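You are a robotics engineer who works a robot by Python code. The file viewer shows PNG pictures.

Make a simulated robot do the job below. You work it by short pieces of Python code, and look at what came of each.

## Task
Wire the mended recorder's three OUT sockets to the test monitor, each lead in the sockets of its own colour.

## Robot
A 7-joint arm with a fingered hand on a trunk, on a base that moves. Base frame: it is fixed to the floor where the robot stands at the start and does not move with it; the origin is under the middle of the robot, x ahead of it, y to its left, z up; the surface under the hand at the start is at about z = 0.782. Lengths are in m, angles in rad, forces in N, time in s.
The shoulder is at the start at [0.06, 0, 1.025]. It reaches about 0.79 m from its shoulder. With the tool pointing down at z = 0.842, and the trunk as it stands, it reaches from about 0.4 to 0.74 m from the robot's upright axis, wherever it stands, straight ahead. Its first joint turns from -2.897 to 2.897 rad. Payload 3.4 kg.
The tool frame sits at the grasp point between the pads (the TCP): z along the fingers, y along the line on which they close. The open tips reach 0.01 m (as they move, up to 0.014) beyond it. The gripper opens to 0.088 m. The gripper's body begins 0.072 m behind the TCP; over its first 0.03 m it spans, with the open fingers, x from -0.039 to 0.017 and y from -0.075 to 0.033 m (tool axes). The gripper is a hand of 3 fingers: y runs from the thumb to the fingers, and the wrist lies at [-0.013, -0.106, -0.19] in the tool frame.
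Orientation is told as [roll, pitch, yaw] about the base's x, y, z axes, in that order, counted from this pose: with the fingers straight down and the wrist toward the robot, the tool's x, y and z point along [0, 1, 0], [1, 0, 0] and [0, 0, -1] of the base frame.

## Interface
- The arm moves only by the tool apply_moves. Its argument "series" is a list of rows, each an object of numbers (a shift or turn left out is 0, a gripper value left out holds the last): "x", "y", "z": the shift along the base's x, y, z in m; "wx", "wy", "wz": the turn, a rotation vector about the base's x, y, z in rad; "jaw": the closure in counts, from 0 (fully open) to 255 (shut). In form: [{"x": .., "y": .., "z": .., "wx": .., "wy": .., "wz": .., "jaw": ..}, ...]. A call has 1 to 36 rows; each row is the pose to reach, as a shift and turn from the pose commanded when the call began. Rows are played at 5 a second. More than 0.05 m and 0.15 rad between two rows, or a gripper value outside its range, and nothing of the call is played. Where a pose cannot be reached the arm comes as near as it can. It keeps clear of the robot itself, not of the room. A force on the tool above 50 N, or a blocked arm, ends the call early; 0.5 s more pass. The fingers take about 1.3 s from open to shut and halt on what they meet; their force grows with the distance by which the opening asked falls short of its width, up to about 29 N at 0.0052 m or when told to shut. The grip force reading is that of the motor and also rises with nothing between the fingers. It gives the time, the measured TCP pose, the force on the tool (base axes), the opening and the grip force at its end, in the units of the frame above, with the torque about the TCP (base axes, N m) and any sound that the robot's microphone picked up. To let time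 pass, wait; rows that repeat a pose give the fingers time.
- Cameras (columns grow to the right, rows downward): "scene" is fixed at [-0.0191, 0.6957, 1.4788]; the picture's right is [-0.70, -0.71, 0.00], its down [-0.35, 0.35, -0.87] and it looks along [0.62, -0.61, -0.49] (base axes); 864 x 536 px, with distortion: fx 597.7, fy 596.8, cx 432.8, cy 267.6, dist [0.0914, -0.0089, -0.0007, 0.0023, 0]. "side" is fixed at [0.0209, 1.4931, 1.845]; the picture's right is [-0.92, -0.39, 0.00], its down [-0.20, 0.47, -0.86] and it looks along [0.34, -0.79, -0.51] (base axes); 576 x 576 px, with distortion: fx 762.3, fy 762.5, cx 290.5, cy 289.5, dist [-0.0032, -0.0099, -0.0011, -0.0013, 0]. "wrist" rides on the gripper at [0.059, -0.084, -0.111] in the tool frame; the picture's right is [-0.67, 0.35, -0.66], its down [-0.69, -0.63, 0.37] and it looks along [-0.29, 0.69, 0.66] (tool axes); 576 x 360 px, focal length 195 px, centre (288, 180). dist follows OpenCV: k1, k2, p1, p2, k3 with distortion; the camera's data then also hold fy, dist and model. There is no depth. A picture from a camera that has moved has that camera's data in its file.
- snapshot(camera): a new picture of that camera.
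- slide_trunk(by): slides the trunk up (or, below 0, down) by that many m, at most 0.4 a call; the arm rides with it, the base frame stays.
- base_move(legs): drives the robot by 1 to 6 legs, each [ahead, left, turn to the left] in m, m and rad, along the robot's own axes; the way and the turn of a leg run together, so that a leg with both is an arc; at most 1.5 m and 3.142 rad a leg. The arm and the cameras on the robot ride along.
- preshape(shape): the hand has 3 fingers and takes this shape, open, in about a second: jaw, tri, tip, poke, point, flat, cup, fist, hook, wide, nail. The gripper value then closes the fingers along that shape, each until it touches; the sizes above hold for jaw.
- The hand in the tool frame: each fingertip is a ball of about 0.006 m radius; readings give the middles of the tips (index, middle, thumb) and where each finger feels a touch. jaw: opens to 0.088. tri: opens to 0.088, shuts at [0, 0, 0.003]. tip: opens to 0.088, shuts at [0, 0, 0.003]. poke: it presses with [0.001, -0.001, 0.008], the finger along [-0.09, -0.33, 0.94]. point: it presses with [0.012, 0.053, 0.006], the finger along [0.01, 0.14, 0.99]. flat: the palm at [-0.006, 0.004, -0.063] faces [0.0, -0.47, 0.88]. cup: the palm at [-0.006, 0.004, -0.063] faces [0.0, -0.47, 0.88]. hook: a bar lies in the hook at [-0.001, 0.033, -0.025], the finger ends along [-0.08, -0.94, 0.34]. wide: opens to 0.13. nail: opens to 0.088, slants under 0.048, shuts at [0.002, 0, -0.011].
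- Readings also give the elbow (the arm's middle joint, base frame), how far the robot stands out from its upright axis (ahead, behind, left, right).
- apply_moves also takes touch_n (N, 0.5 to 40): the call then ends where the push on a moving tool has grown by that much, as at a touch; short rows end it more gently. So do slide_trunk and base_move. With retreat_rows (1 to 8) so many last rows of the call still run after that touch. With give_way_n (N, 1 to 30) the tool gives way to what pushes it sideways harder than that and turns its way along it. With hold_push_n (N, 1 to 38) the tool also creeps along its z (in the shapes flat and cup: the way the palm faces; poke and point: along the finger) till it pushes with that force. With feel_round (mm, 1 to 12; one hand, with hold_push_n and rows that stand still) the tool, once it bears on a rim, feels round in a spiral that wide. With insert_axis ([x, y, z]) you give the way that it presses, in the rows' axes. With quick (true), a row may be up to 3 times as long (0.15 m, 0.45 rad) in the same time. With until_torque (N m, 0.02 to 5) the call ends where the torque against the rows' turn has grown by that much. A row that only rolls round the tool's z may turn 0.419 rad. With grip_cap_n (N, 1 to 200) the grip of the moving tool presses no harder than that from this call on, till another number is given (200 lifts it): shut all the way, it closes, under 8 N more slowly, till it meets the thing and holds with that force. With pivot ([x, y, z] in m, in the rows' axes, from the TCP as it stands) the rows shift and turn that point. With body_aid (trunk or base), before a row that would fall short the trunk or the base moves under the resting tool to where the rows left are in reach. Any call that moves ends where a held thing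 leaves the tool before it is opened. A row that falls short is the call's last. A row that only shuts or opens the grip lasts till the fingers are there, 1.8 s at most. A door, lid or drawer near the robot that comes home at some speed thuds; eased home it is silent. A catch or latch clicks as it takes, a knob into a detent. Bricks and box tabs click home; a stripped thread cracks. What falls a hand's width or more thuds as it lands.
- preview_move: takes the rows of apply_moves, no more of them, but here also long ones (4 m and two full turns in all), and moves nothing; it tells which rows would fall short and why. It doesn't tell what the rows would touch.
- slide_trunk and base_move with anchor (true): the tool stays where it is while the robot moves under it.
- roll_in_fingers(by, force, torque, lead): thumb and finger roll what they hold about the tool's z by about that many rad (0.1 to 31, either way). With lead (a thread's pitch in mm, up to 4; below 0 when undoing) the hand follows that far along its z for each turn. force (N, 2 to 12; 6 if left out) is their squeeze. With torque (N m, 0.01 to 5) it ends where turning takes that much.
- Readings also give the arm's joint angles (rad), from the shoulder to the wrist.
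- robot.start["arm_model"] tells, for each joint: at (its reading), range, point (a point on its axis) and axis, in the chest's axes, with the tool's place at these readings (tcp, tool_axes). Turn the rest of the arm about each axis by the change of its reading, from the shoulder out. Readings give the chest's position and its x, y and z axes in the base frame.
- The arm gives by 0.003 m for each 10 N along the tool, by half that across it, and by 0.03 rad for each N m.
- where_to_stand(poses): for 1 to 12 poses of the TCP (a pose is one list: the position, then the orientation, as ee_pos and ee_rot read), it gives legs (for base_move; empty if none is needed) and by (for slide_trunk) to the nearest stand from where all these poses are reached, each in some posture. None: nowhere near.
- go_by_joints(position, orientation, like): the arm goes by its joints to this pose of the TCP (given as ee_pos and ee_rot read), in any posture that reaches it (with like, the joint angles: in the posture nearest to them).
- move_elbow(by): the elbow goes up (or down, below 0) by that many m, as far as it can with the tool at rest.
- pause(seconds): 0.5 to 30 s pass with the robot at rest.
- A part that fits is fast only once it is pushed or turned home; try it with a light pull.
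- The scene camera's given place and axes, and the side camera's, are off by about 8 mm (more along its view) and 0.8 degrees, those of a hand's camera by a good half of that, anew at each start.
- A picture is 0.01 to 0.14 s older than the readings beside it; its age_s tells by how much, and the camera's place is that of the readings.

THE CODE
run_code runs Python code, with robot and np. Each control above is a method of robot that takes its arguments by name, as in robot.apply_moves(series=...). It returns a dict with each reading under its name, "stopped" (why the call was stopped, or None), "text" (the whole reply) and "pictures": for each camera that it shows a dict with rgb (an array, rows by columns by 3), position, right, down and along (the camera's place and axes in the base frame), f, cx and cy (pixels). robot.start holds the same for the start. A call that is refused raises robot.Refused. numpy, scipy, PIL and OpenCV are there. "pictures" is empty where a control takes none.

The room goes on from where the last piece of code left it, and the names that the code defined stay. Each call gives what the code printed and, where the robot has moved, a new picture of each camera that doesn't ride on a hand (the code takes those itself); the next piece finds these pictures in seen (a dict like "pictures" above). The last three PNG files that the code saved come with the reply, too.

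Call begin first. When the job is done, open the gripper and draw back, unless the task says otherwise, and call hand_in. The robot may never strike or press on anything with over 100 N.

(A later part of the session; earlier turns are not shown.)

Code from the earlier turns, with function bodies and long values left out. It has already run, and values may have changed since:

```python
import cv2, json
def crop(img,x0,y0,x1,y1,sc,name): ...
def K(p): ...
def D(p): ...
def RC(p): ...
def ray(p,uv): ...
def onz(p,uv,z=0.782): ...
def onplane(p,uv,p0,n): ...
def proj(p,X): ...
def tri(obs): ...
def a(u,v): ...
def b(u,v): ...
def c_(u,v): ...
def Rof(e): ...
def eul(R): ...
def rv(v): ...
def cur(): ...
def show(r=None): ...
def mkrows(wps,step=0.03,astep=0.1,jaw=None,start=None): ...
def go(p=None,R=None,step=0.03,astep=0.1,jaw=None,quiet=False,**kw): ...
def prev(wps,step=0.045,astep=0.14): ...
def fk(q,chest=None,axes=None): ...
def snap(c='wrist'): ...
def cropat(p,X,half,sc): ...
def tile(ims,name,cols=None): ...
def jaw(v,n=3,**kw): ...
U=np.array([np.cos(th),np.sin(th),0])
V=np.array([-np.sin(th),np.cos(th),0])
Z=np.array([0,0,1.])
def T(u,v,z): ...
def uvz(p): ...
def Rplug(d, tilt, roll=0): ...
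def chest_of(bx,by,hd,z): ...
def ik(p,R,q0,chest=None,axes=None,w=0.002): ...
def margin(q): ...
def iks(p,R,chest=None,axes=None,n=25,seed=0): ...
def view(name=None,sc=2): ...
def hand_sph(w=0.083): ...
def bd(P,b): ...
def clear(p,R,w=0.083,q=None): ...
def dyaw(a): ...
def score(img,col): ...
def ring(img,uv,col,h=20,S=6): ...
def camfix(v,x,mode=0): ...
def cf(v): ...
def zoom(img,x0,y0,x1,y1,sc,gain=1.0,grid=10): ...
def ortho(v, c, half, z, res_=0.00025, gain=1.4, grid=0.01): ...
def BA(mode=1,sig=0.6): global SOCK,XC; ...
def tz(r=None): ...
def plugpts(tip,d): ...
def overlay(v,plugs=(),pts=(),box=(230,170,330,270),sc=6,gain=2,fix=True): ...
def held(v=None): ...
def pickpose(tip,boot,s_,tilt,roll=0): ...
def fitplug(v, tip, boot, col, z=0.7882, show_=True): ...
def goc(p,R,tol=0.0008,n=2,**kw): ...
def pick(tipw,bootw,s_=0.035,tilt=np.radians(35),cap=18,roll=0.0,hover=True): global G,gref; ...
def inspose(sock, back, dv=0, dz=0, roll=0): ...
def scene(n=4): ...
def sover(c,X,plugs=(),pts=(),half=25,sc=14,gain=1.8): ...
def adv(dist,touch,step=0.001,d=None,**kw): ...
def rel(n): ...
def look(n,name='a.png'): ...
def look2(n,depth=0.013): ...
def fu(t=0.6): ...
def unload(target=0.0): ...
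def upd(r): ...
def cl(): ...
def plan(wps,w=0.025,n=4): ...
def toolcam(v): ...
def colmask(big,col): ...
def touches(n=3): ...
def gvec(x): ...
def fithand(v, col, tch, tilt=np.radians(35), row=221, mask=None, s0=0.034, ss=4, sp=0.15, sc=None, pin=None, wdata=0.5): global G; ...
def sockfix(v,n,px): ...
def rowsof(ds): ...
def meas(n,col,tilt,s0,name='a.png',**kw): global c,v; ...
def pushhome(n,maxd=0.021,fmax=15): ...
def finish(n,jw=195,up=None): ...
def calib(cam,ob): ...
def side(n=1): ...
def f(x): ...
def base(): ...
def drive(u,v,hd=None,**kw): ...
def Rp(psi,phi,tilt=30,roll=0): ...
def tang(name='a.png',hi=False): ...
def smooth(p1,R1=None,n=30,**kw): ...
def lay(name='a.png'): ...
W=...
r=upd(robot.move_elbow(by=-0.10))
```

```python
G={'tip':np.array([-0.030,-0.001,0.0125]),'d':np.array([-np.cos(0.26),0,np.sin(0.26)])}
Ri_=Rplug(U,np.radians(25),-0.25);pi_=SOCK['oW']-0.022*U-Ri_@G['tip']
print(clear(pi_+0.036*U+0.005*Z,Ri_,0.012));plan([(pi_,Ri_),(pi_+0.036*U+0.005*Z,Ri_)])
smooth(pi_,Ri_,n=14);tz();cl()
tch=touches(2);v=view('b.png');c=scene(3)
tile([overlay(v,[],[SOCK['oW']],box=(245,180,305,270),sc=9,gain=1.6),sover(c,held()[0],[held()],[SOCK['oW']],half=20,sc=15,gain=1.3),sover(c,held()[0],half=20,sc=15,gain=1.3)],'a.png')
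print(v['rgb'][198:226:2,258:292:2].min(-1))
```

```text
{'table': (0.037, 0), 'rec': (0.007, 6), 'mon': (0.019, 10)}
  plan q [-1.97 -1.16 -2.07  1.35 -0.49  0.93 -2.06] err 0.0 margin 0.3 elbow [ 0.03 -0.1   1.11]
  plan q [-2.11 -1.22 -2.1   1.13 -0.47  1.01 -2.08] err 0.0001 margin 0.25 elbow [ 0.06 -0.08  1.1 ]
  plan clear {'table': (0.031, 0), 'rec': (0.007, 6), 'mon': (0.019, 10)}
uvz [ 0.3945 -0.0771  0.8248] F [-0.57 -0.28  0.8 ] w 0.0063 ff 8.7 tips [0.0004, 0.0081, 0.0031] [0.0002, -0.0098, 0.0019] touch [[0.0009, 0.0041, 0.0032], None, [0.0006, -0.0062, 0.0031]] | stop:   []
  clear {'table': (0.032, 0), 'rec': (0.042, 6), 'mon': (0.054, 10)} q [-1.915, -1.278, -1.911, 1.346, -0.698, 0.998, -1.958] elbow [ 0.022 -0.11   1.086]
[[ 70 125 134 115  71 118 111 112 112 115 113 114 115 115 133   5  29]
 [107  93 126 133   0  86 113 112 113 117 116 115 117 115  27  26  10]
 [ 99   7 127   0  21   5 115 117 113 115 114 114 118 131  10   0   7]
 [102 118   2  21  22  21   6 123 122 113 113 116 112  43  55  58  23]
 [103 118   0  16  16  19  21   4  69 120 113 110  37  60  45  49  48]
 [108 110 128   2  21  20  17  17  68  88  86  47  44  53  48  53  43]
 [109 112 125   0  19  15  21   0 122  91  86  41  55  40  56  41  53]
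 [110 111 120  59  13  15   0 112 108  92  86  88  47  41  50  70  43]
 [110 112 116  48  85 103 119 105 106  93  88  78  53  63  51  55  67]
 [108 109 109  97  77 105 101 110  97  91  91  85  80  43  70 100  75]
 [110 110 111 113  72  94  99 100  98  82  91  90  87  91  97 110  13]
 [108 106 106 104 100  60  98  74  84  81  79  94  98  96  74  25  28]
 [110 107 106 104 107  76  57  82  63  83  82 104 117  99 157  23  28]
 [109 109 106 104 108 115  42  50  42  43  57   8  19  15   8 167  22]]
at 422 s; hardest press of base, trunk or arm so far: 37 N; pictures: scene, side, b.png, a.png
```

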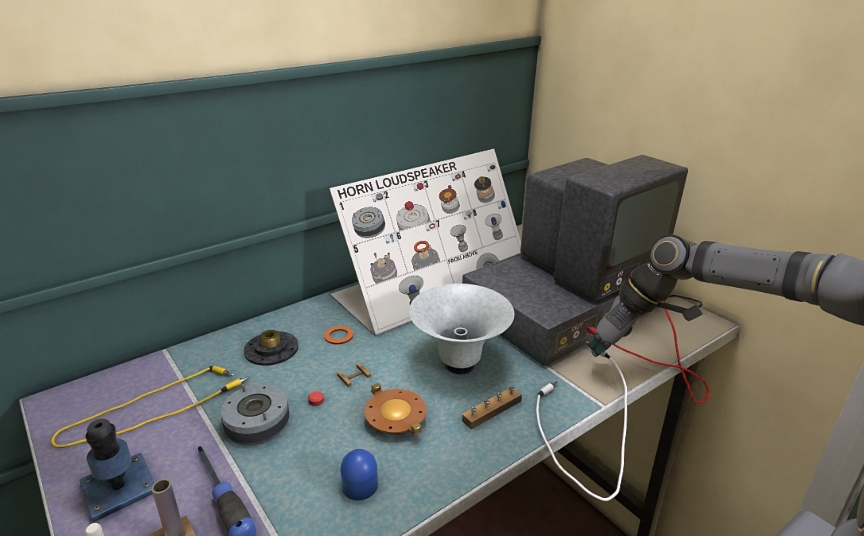

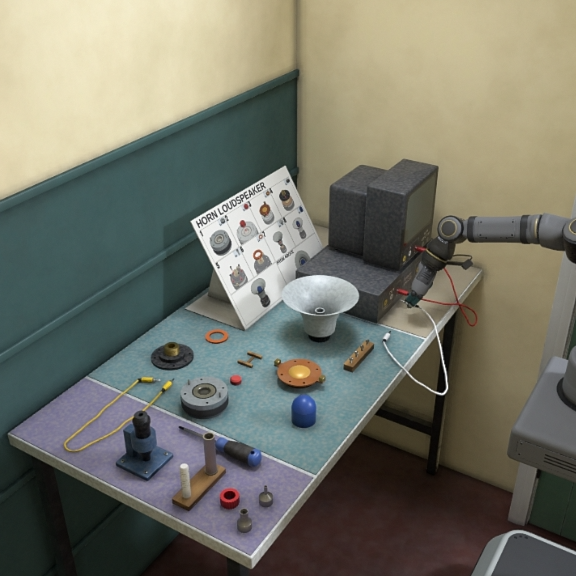

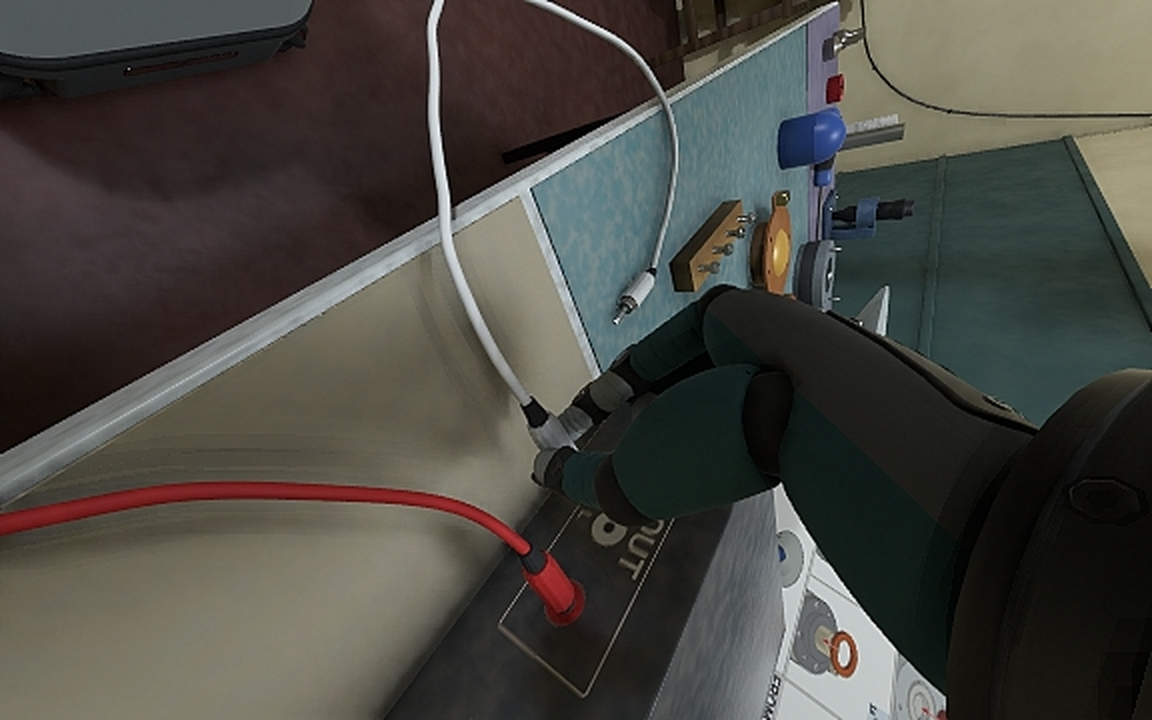

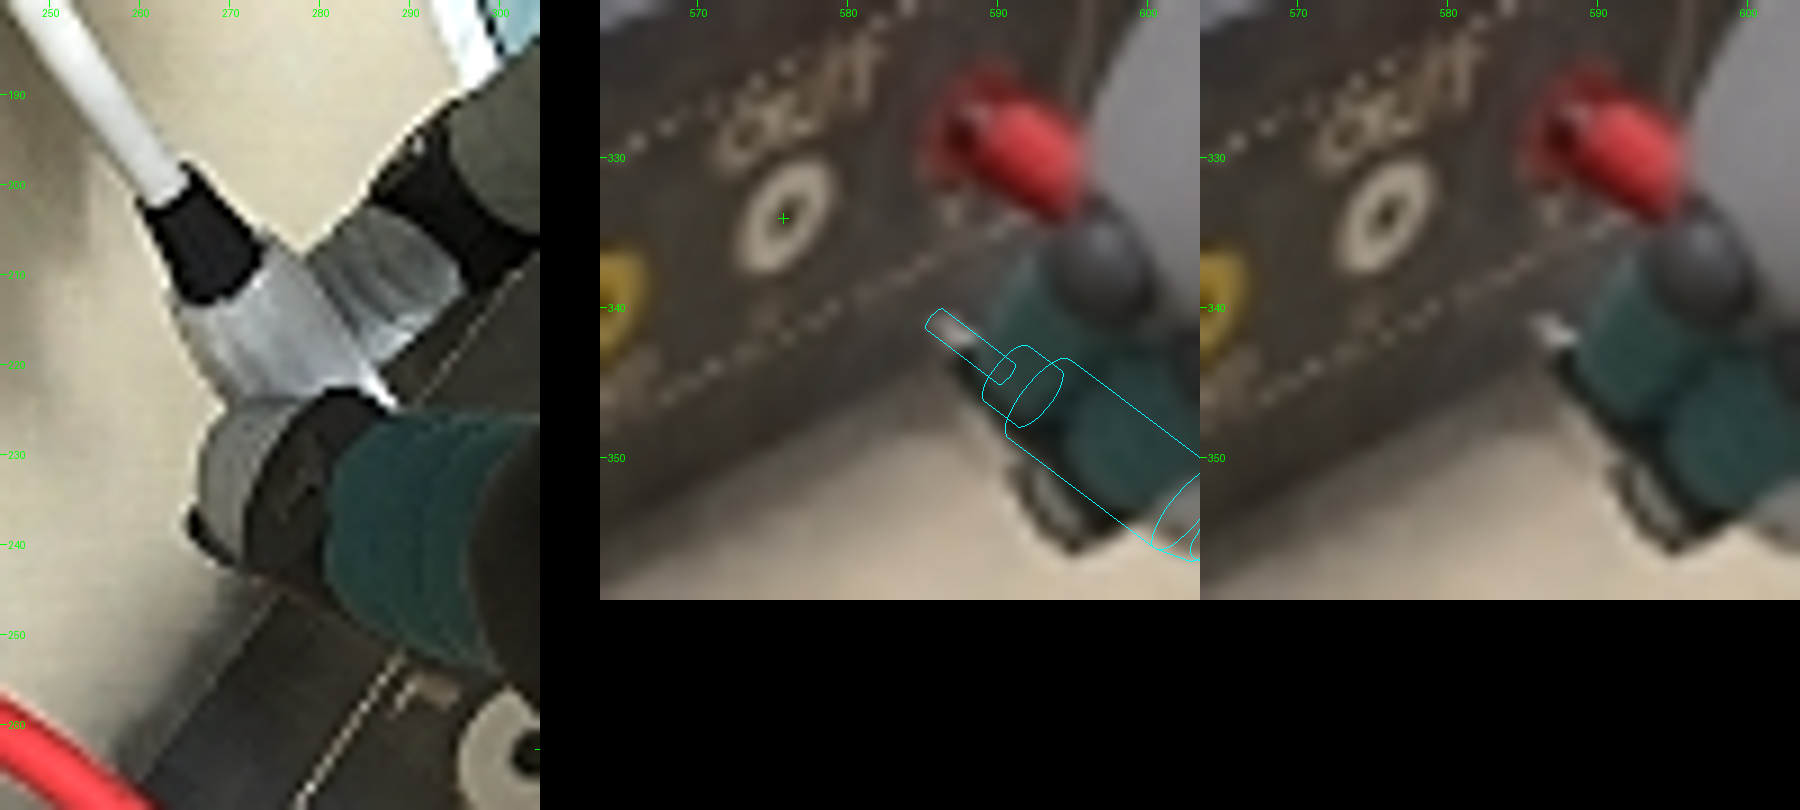

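```python
def polymask(pts):
    def f(big):
        im=np.zeros(big.shape[:2],np.uint8);p=((np.array(pts)-[250,185]+.5)*4-.5)*16
        cv2.fillPoly(im,[p.astype(np.int32)],255,cv2.LINE_AA,4);return im/255.
    return f
pm=polymask([(263.4,211),(266,213.3),(270,213),(273.3,209),(273.8,205.3),(278,209),(288.7,224),(269.5,224),(265.0,216.5)])
fithand(v,'W',tch,tilt=np.radians(15),s0=0.0325,ss=1.5,mask=pm);rel('oW')
ims=[overlay(v,[held(v)],[SOCK['oW']],box=(245,180,305,270),sc=7,gain=1.6),sover(c,held()[0],[held()],[SOCK['oW']],half=20,sc=15,gain=1.3)]
fithand(v,'W',tch,tilt=np.radians(15),s0=0.0325,ss=1.5,mask=pm,sc=c,pin=[(0.0005,(585.6,340.9))]);rel('oW');print(uvz(held()[1]))
ims+=[overlay(v,[held(v)],[SOCK['oW']],box=(245,180,305,270),sc=7,gain=1.6),sover(c,held()[0],[held()],[SOCK['oW']],half=20,sc=15,gain=1.3)]
tile(ims,'a.png',2)
print(ring(v['rgb'],(303.5,263),'W')[0],proj(cf(v),SOCK['oW']))
zoom(v['rgb'],285,245,325,285,14,2.5,5).save('b.png')
```

```text
fit s,y,n mm [32.2 -0.3  3.9] pitch,yaw deg [13.7 -5.6] tip [-0.0302 -0.0034  0.0113] touch [[0.0008, 0.0048, 0.0031], [-0.0001, -0.0057, 0.0034]]
   tip rel oW [-22.   -2.4   0.4]
  fit s,y,n mm [31.9  0.   4.2] pitch,yaw deg [16.8 -2.6] tip [-0.0293 -0.0014  0.0132] touch [[0.0008, 0.0048, 0.0031], [-0.0001, -0.0057, 0.0034]]
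   tip rel oW [-22.   -1.   -2.1]
[ 0.9889 -0.0087  0.148 ]
(303.36045751633986, 264.81109118444124) [[304.5763 262.7678]]
at 422 s; hardest press of base, trunk or arm so far: 37 N; pictures: a.png, b.png
```

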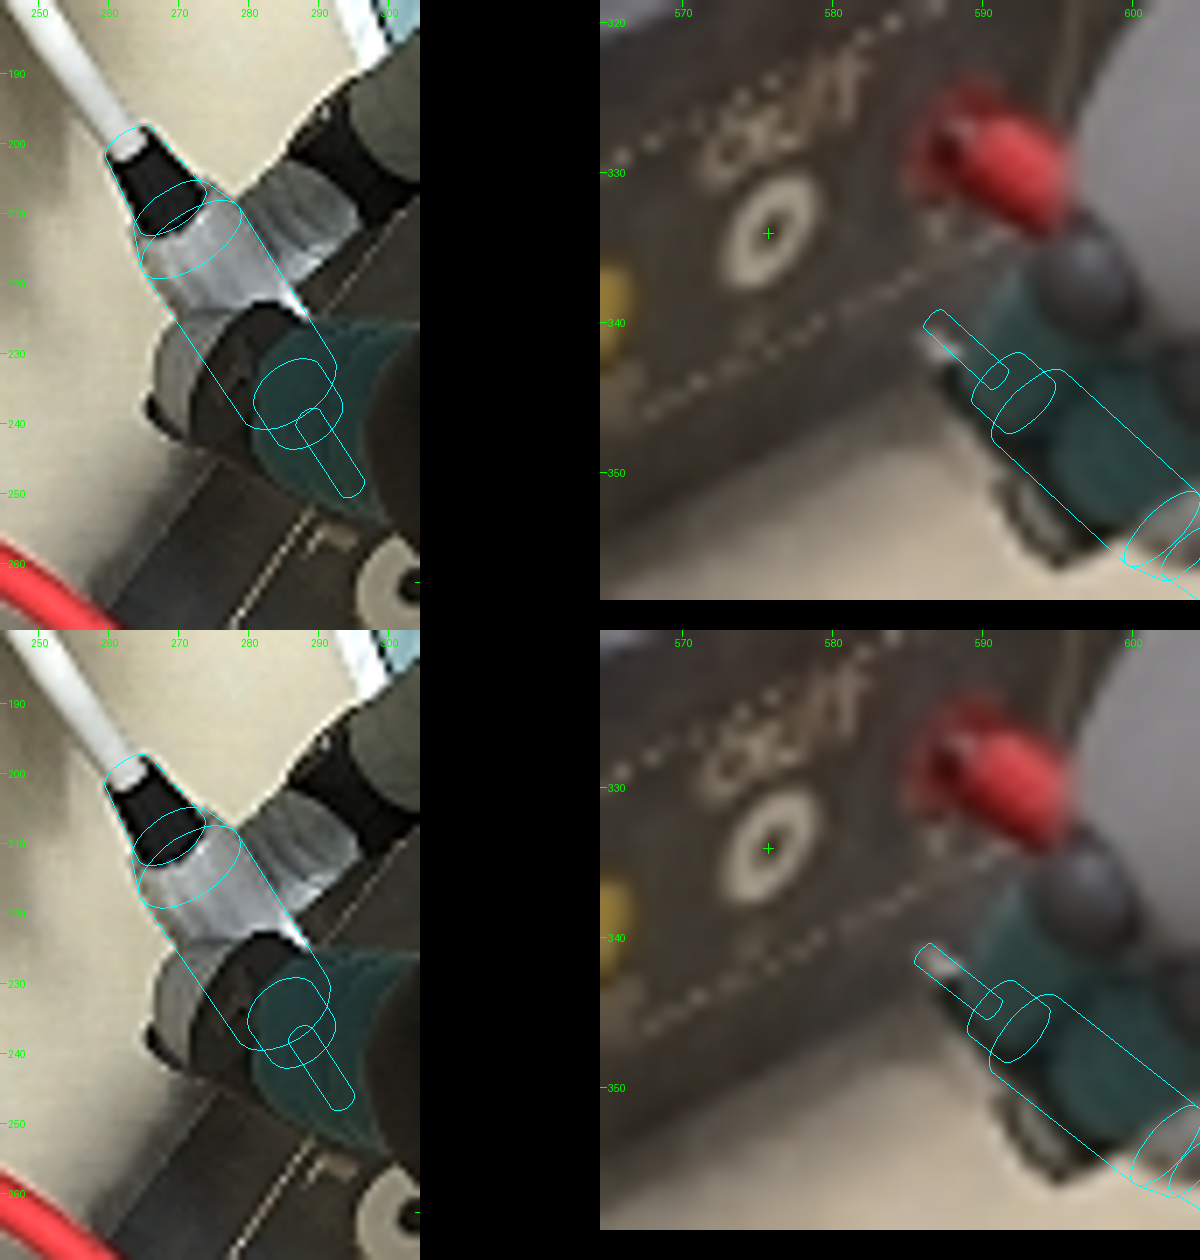

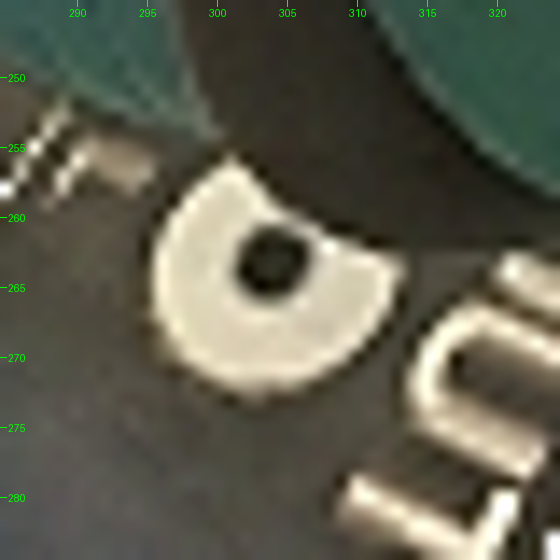

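```python
t_,d_=held()
goc(cur()[0]+(SOCK['oW']-0.0045*U-0.0004*V-0.0003*Z-t_),None,step=0.004,tol=0.0007);tz();rel('oW')
v=view();c=scene(3)
tile([overlay(v,[held(v)],[SOCK['oW']],box=(245,180,315,270),sc=7,gain=1.6),sover(c,held()[0],[held()],[SOCK['oW']],half=15,sc=20,gain=1.5),sover(c,held()[0],half=15,sc=20,gain=1.5)],'a.png')
```

```text
uvz [ 0.4118 -0.0765  0.8282] F [-0.41  0.04 -0.6 ] w 0.0063 ff 8.0 tips [0.0004, 0.0081, 0.0031] [0.0002, -0.0098, 0.0019] touch [[0.0008, 0.0045, 0.0028], None, [-0.0001, -0.0062, 0.0033]] | stop:   []
   tip rel oW [-4.7 -0.4  1.3]
at 424 s; hardest press of base, trunk or arm so far: 37 N; pictures: scene, side, a.png
```

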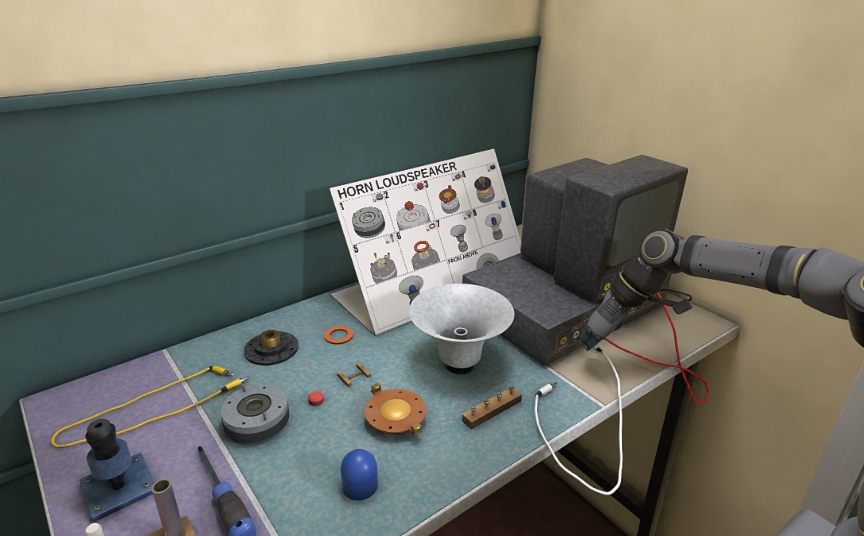

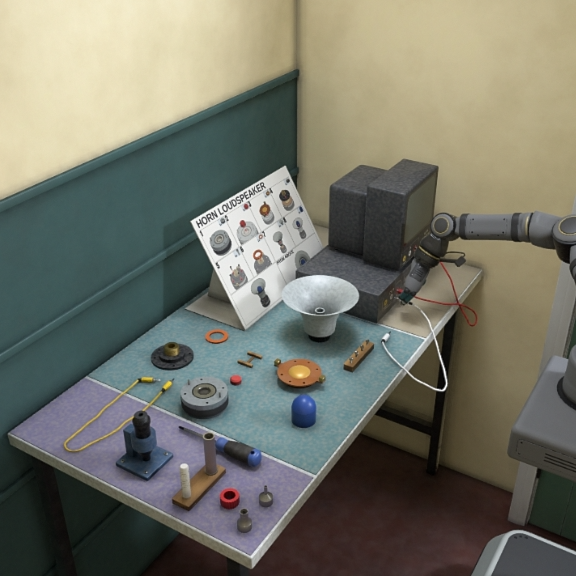

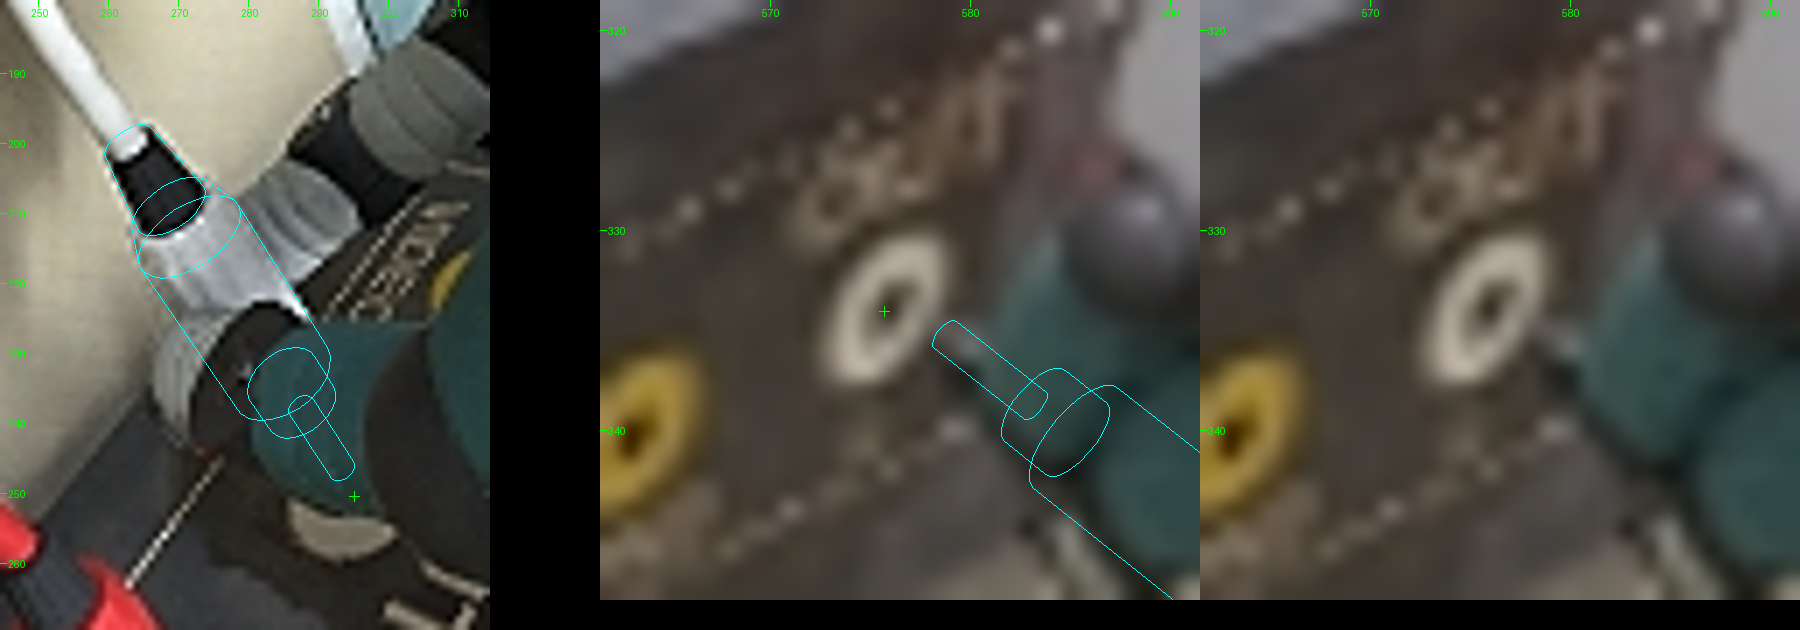

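```python
r=upd(robot.apply_moves(series=rowsof([(0.0005,0.0,-0.001),(0.001,0.0,-0.001)]+[(0.001+0.001*i,0.0,-0.001) for i in range(1,11)]),touch_n=2.0));tz();rel('oW')
def chk(n):
    global v,c
    v=view();c=scene(3)
    tile([overlay(v,[held(v)],[SOCK[n]],box=(245,180,315,270),sc=7,gain=1.6),sover(c,held()[0],[held()],[SOCK[n]],half=15,sc=20,gain=1.5),sover(c,held()[0],half=15,sc=20,gain=1.5)],'a.png')
chk('oW')
```

```text
uvz [ 0.4211 -0.0775  0.824 ] F [-1.77 -0.35 -0.1 ] w 0.0046 ff 9.9 tips [0.0004, 0.0081, 0.0031] [0.0001, -0.0102, 0.0025] touch [[0.0011, 0.0048, 0.0032], None, [-0.0005, -0.0056, 0.0025]] | stop: stopped in row 12: the force on the tool changed by as much   []
   tip rel oW [ 4.6 -1.4 -2.9]
at 427 s; hardest press of base, trunk or arm so far: 37 N; pictures: scene, side, a.png
```

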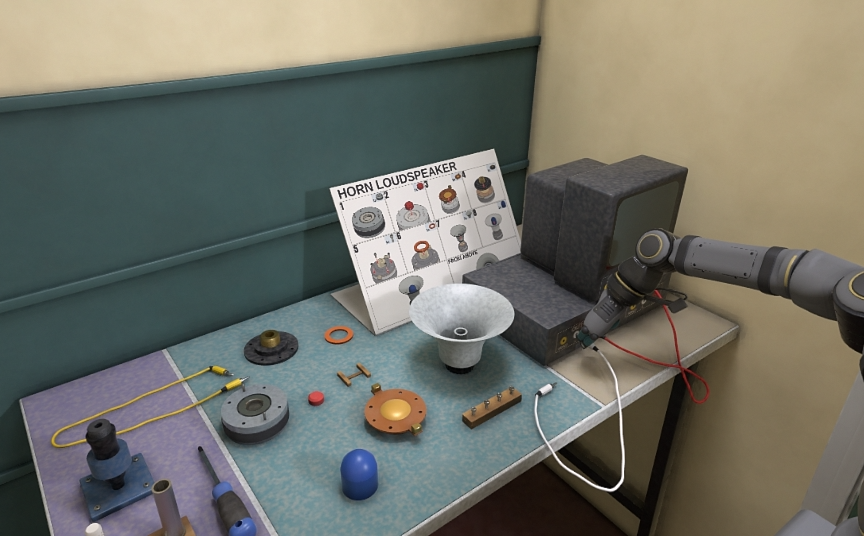

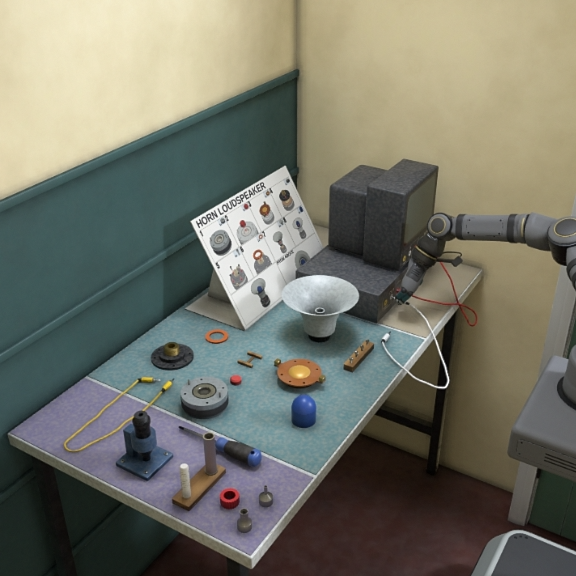

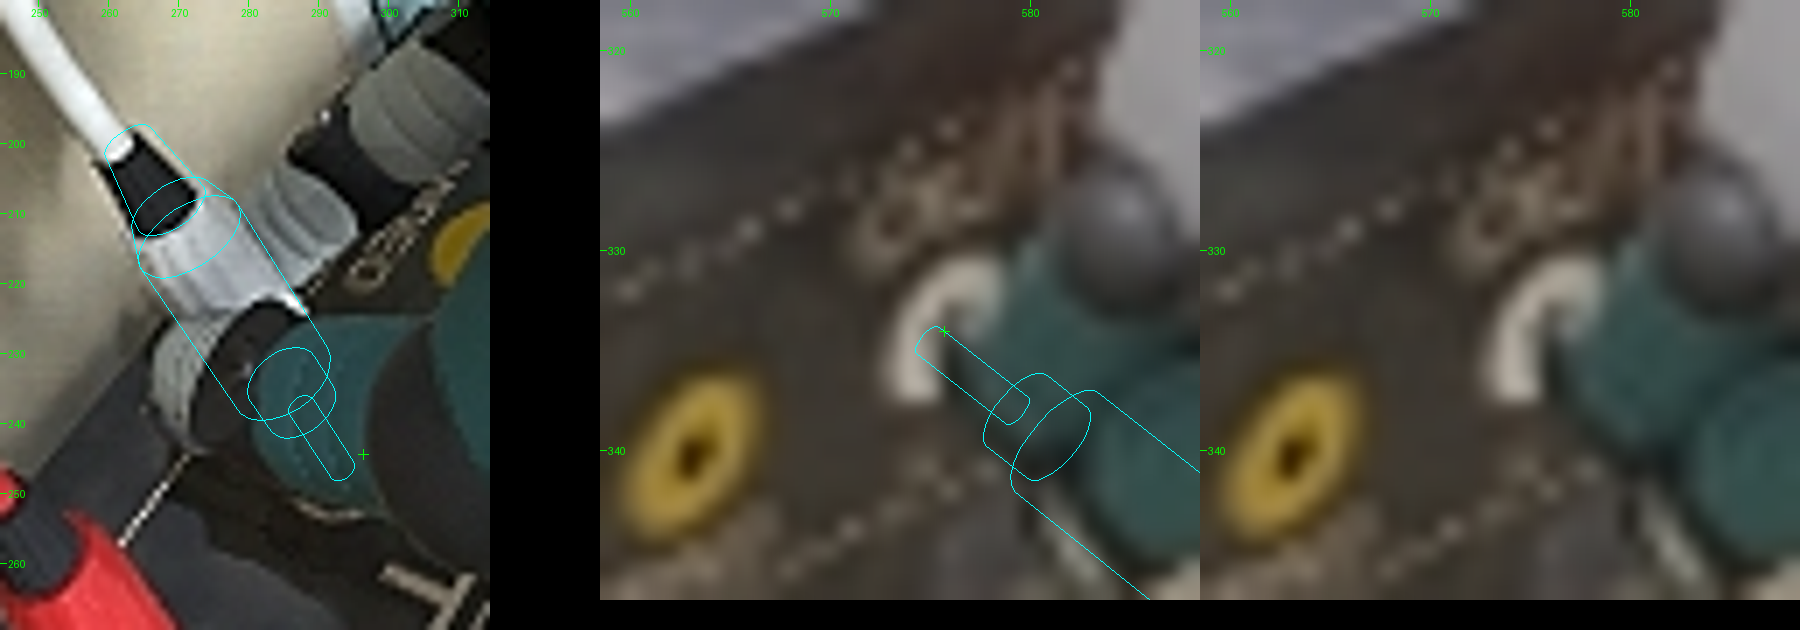

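```python
def pinchrel(n):
    p_,R_=cur();c_=p_+R_@np.array([0.0005,-0.0003,0.0036]);return uvz(c_-SOCK[n])
def level(n,fw=0.002):
    for i in range(3):
        e=pinchrel(n);print('   pinch rel',(e*1000).round(1))
        if np.abs(e[1:]).max()<0.0009: break
        k=max(2,int(np.ceil(np.abs(e[1:]).max()/0.0009)));f_=fw if i==0 else 0.0004
        upd(robot.apply_moves(series=rowsof([(f_*j/k,-e[1]*j/k,-e[2]*j/k) for j in range(1,k+1)]),touch_n=5.0));tz()
level('oW')
G={'tip':cur()[1].T@(0.0315*U)+np.array([0.0005,-0.0003,0.0036]),'d':cur()[1].T@U};rel('oW')
chk('oW')
```

```text
pinch rel [-26.4  -1.3  -6.9]
uvz [ 0.4229 -0.0753  0.8342] F [-1.2  -0.07 -1.6 ] w 0.0062 ff 11.4 tips [0.0004, 0.0081, 0.0031] [0.0009, -0.0104, 0.0034] touch [[0.0007, 0.0051, 0.0026], None, [0.0012, -0.006, 0.0031]] | stop:   []
   pinch rel [-24.6   1.    3.3]
uvz [ 0.4238 -0.077   0.8298] F [ 0.93 -0.88  1.3 ] w 0.0058 ff 8.0 tips [0.0047, 0.0082, 0.0032] [0.0009, -0.0104, 0.0034] touch [[0.0043, 0.0059, 0.0034], None, [0.0016, -0.0061, 0.0029]] | stop:   []
   pinch rel [-23.8  -0.7  -1.1]
uvz [ 0.423  -0.0742  0.8313] F [-2.21  0.6  -0.5 ] w 0.0053 ff 14.8 tips [0.0007, 0.0074, 0.0022] [0.0013, -0.0091, 0.0018] touch [[0.0009, 0.0045, 0.0028], None, [0.0009, -0.0057, 0.0042]] | stop:   []
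   tip rel oW [6.9 2.  0.4]
at 432 s; hardest press of base, trunk or arm so far: 37 N; pictures: scene, side, a.png
```

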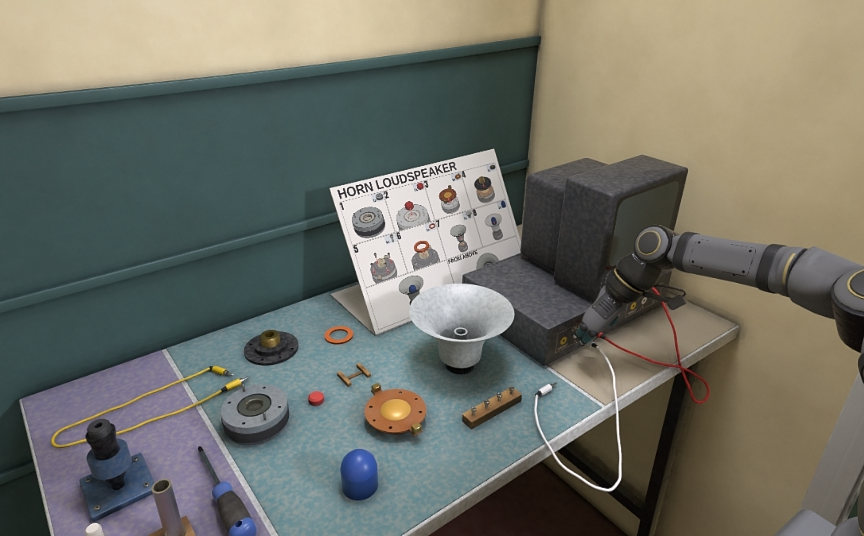

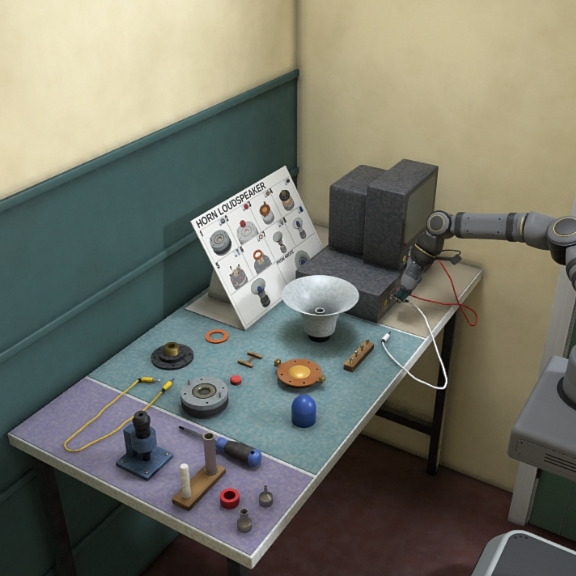

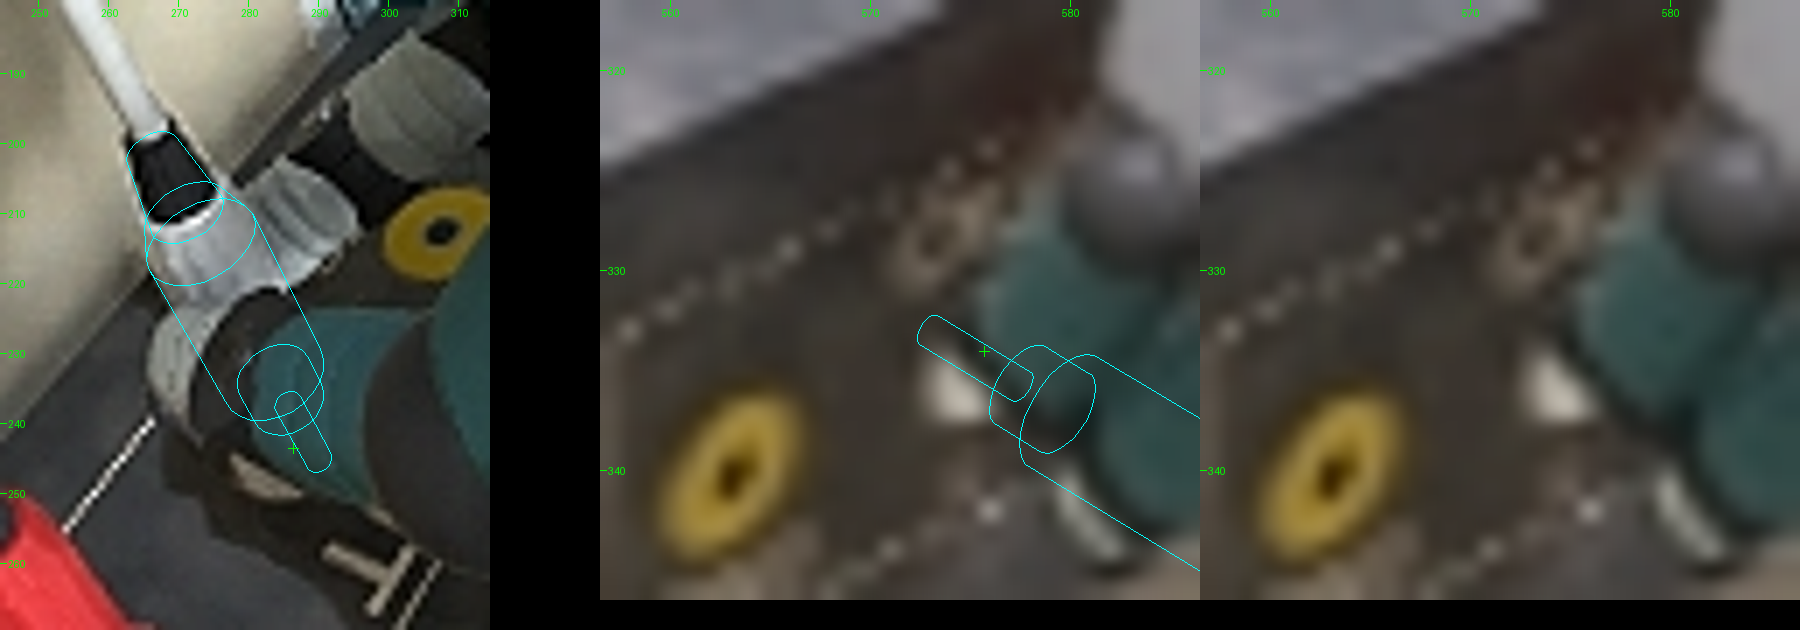

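```python
upd(robot.apply_moves(series=rowsof([(0.0005,-0.0005,0),(0.001,-0.001,0)]),touch_n=5.0));rel('oW')
ok=pushhome('oW');cl()
tile(look2('oW'),'a.png')
```

```text
tip rel oW [ 8.5 -0.3  0.4]
   depth 8.5 F [-2.6  0.6 -0.2]
   depth 10.1 F [-5.4  1.2 -1. ]
   depth 13.6 F [-9.3  1.5 -0.1]
  !! heard: snap
uvz [ 0.4349 -0.0765  0.833 ] F [-7.11  1.01  3.  ] w 0.0045 ff 16.1 tips [0.0006, 0.0067, 0.0026] [0.0026, -0.007, 0.0018] touch [[-0.0008, 0.007, 0.0068], None, [0.0031, -0.003, 0.004]] | stop:   ['heard: snap']
   tip rel oW [18.9 -0.2  2.2]
  clear {'table': (0.04, 0), 'rec': (0.002, 6), 'mon': (0.014, 10), 'horn': (0.06, 7)} q [-2.108, -1.312, -1.963, 1.068, -0.642, 1.082, -2.011] elbow [ 0.061 -0.084  1.08 ]
at 438 s; hardest press of base, trunk or arm so far: 37 N; pictures: scene, side, a.png
```

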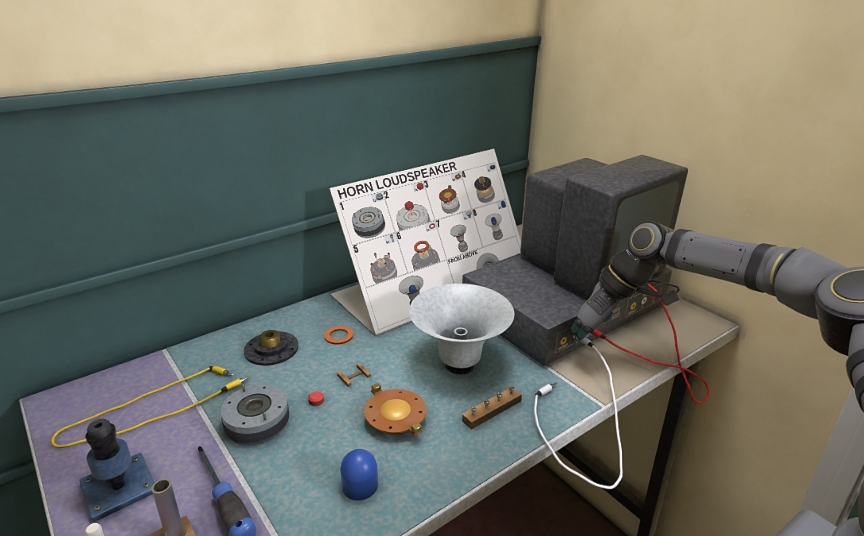

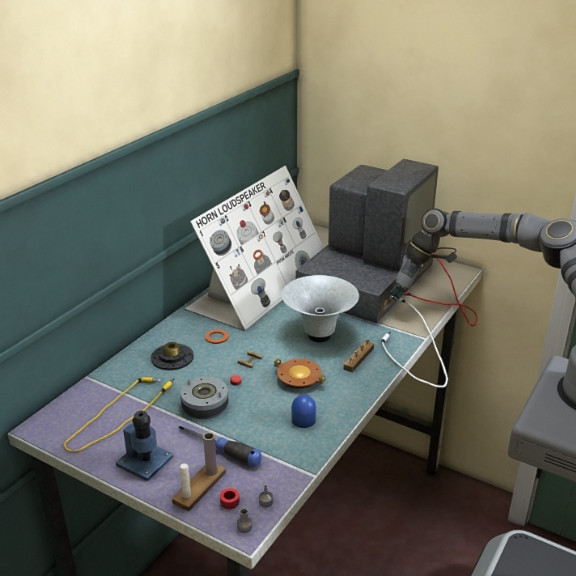

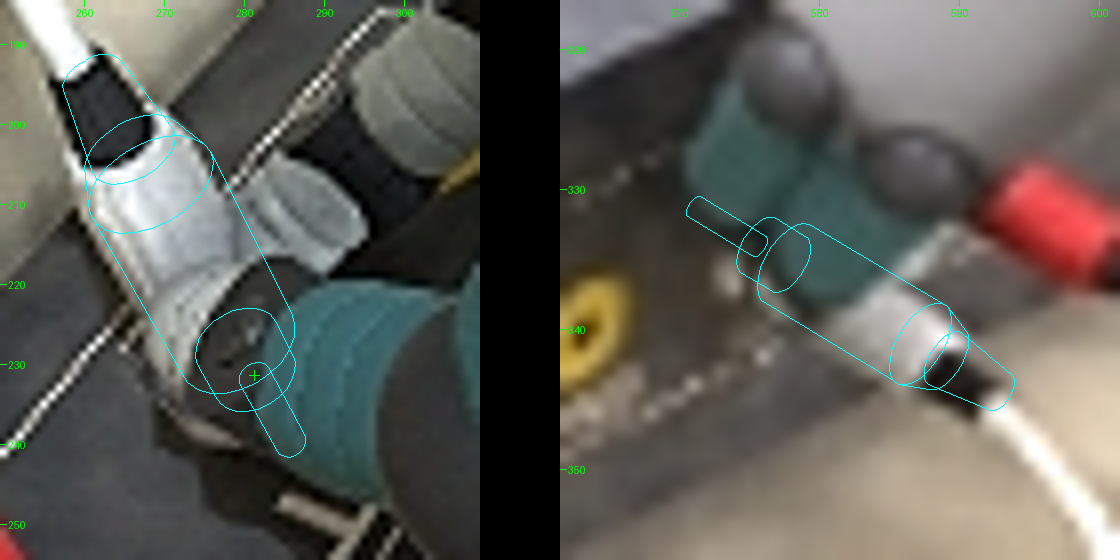

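```python
def release(n,jw=197,pull=True):
    unload(0)
    if pull: unload(2.2)
    rel(n);r=jaw(jw,3);tz()
    r=adv(0.035,3.0,step=0.004,d=-cur()[1][:,2]);tz()
release('oW')
smooth(T(0.36,-0.02,0.93),Rplug(dyaw(-0.9),0.35,-0.1),n=16);tz();cl()
jaw(180,2)
v=view('b.png');c=scene(3)
def seat(ns,v,c):
    ims=[]
    for n in ns:
        m=proj(cf(v),SOCK[n]-0.02*U)[0]
        ims.append(overlay(v,[(SOCK[n]+0.0135*U,U)],box=tuple(np.r_[m-28,m+28].astype(int).clip(0)),sc=8,gain=1.4))
    ims+=[sover(c,SOCK[n]-0.015*U,[(SOCK[n]+0.0135*U,U)],[],half=16,gain=1.3) for n in ns]
    tile(ims,'a.png',len(ns))
seat(['oW','oR'],v,c)
```

```text
unloaded -0.20126585962153448 [ 0.4344 -0.0759  0.8332]
unloaded 2.6333514785014387 [ 0.4339 -0.0757  0.833 ]
   tip rel oW [17.9  0.5  2.4]
uvz [ 0.4341 -0.0753  0.8329] F [ 0.18 -0.16  0.89] w 0.018 ff 0.1 tips [0.0002, 0.0153, 0.0049] [-0.0001, -0.0171, 0.0035] touch None | stop:   []
uvz [ 0.4174 -0.0685  0.8627] F [-1.05  0.26  0.3 ] w 0.018 ff 0.1 tips [0.0002, 0.0153, 0.0049] [-0.0001, -0.0171, 0.0035] touch None | stop:   []
uvz [ 0.3608 -0.0197  0.9298] F [ 0.62 -0.11  0.4 ] w 0.018 ff 0.0 tips [0.0002, 0.0153, 0.0049] [-0.0001, -0.0171, 0.0035] touch None | stop:   []
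  clear {} q [-1.766, -0.602, -1.944, 1.871, -0.45, 0.492, -0.878] elbow [-0.034 -0.029  1.234]
at 455 s; hardest press of base, trunk or arm so far: 37 N; pictures: scene, side, b.png, a.png
```

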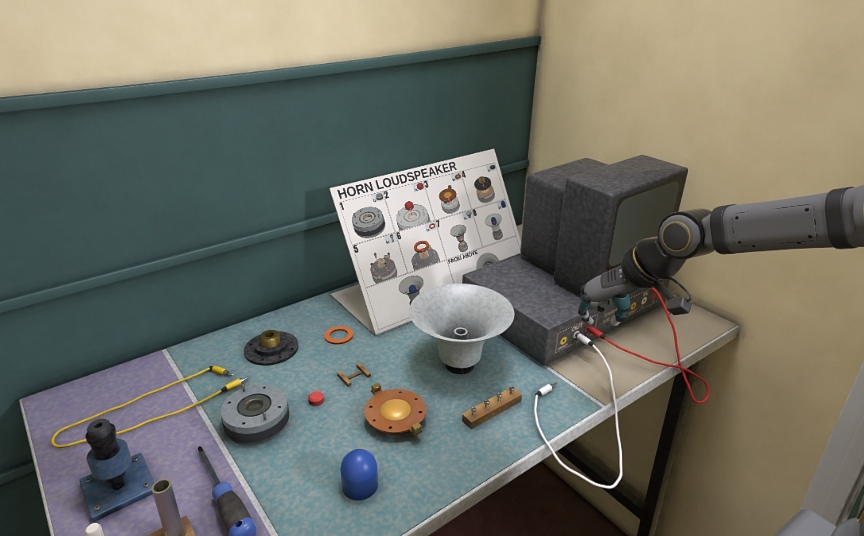

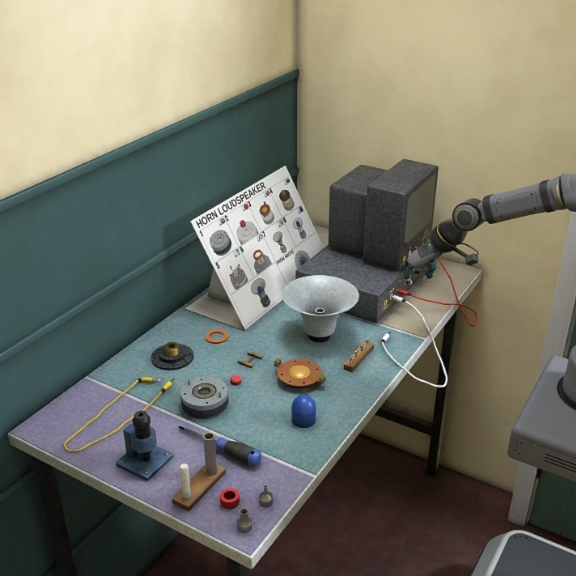

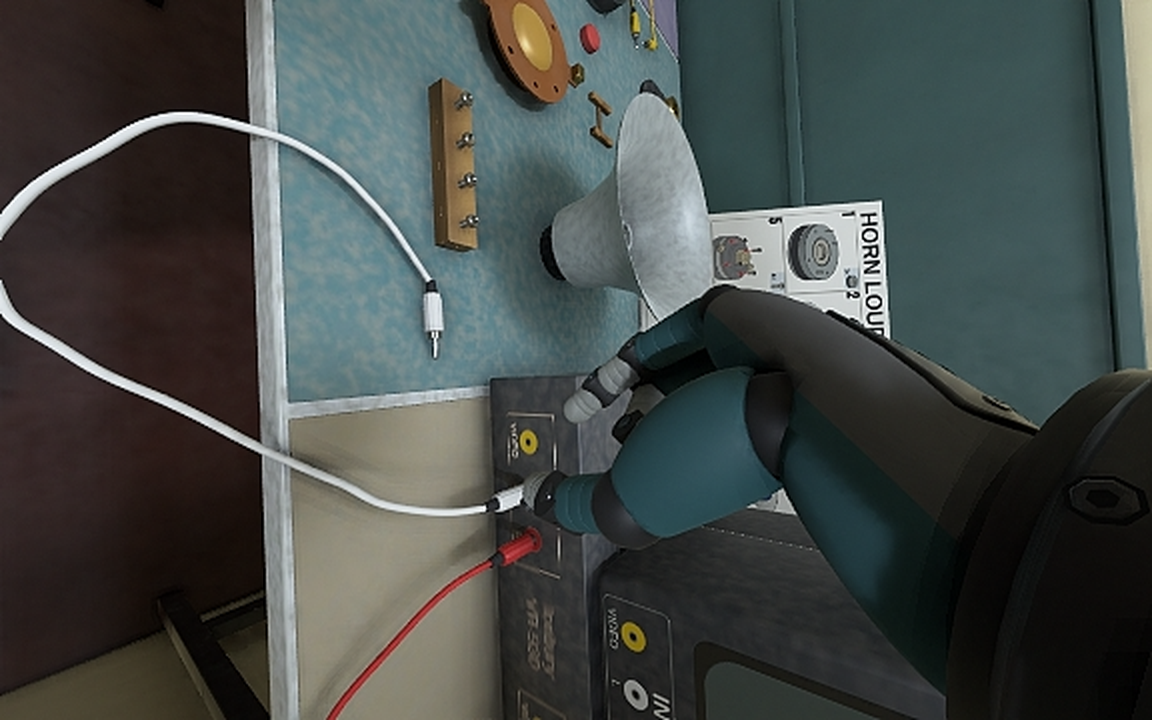

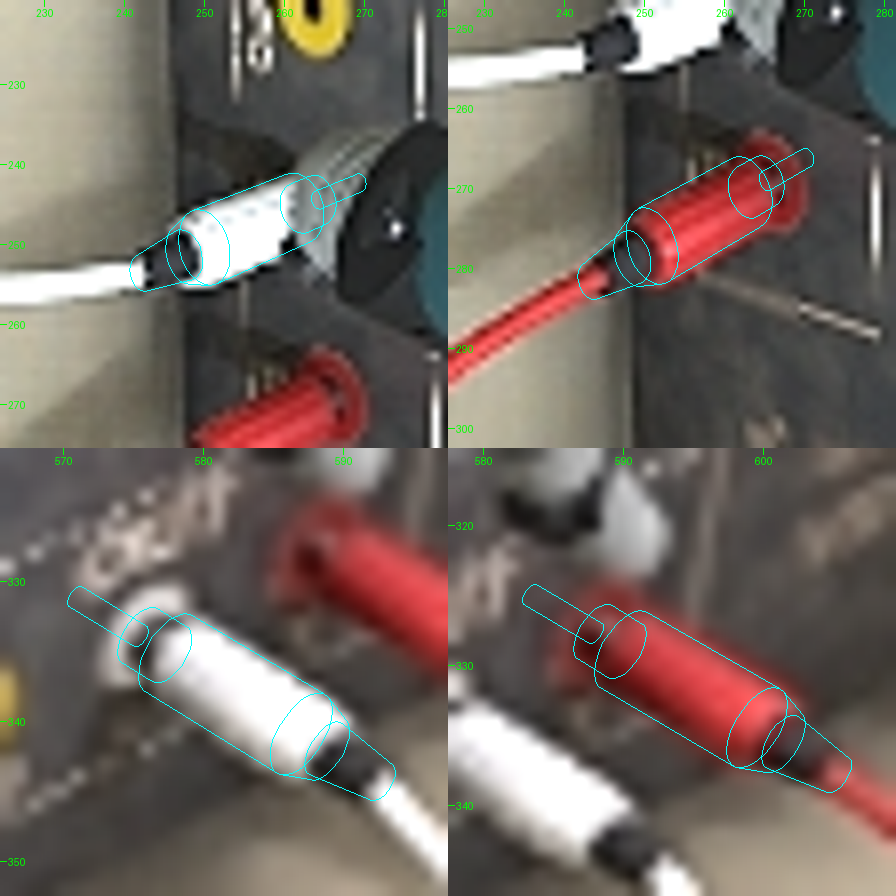

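```python
print('loop',uvz(tri([(c,(607,488)),(side(),(446,386))])[0]))
p1=T(0.30,0.08,1.06);R1=Rplug(-V,0.3)
go(p1,R1,quiet=True);cl()
drive(-0.08,0.12);tz()
p1=T(0.36,0.08,1.06)
q,e=ik(p1,R1,np.array([0.0,0.0,0.0,2.0,0,0.5,0.0]));print(q,e)
r=upd(robot.go_by_joints(position=p1.tolist(),orientation=eul(R1).tolist(),like=q.tolist()));tz();cl()
go(T(0.375,0.03,0.87),Rplug(-V,0.3),step=0.02,quiet=True);tz();cl()
v=view('b.png')
ortho(cf(v),(0.39,0.06),0.08,0.7883,0.0002,gain=1.1).save('a.png')
```

```text
loop [0.2176 0.1092 0.7621]
  clear {} q [-0.714, -0.281, -0.599, 2.037, -0.651, 0.775, 0.323] elbow [-0.114  0.076  1.286]
  base [-0.087  0.125] -0.149 chest [-0.085  0.124  1.025] stop None
uvz [0.3668 0.0805 1.0596] F [-0.16 -0.33  0.1 ] w 0.0228 ff 0.0 tips [-0.0001, 0.0191, 0.0036] [0.0006, -0.0198, 0.0029] touch None | stop:   []
[ 0.0949 -0.2506  0.0902  2.0635 -0.3354  0.6885  0.0804] 1.5461432382818243e-05
uvz [0.3592 0.0813 1.0599] F [-0.11  0.08  0.5 ] w 0.0228 ff 0.1 tips [-0.0001, 0.0191, 0.0036] [0.0006, -0.0198, 0.0029] touch None | stop:   []
  clear {} q [0.077, -0.253, 0.079, 2.063, -0.344, 0.695, 0.091] elbow [-0.054  0.127  1.285]
uvz [0.3734 0.0274 0.8706] F [ 0.17 -0.48 -0.1 ] w 0.0228 ff 0.1 tips [-0.0001, 0.0191, 0.0036] [0.0006, -0.0198, 0.0029] touch None | stop:   []
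  clear {'rec': (0.05, 2), 'horn': (0.022, 4)} q [0.117, 0.162, -0.051, 2.304, -1.686, 0.124, 1.372] elbow [0.053 0.11  1.276]
at 462 s; hardest press of base, trunk or arm so far: 37 N; pictures: scene, side, b.png, a.png
```

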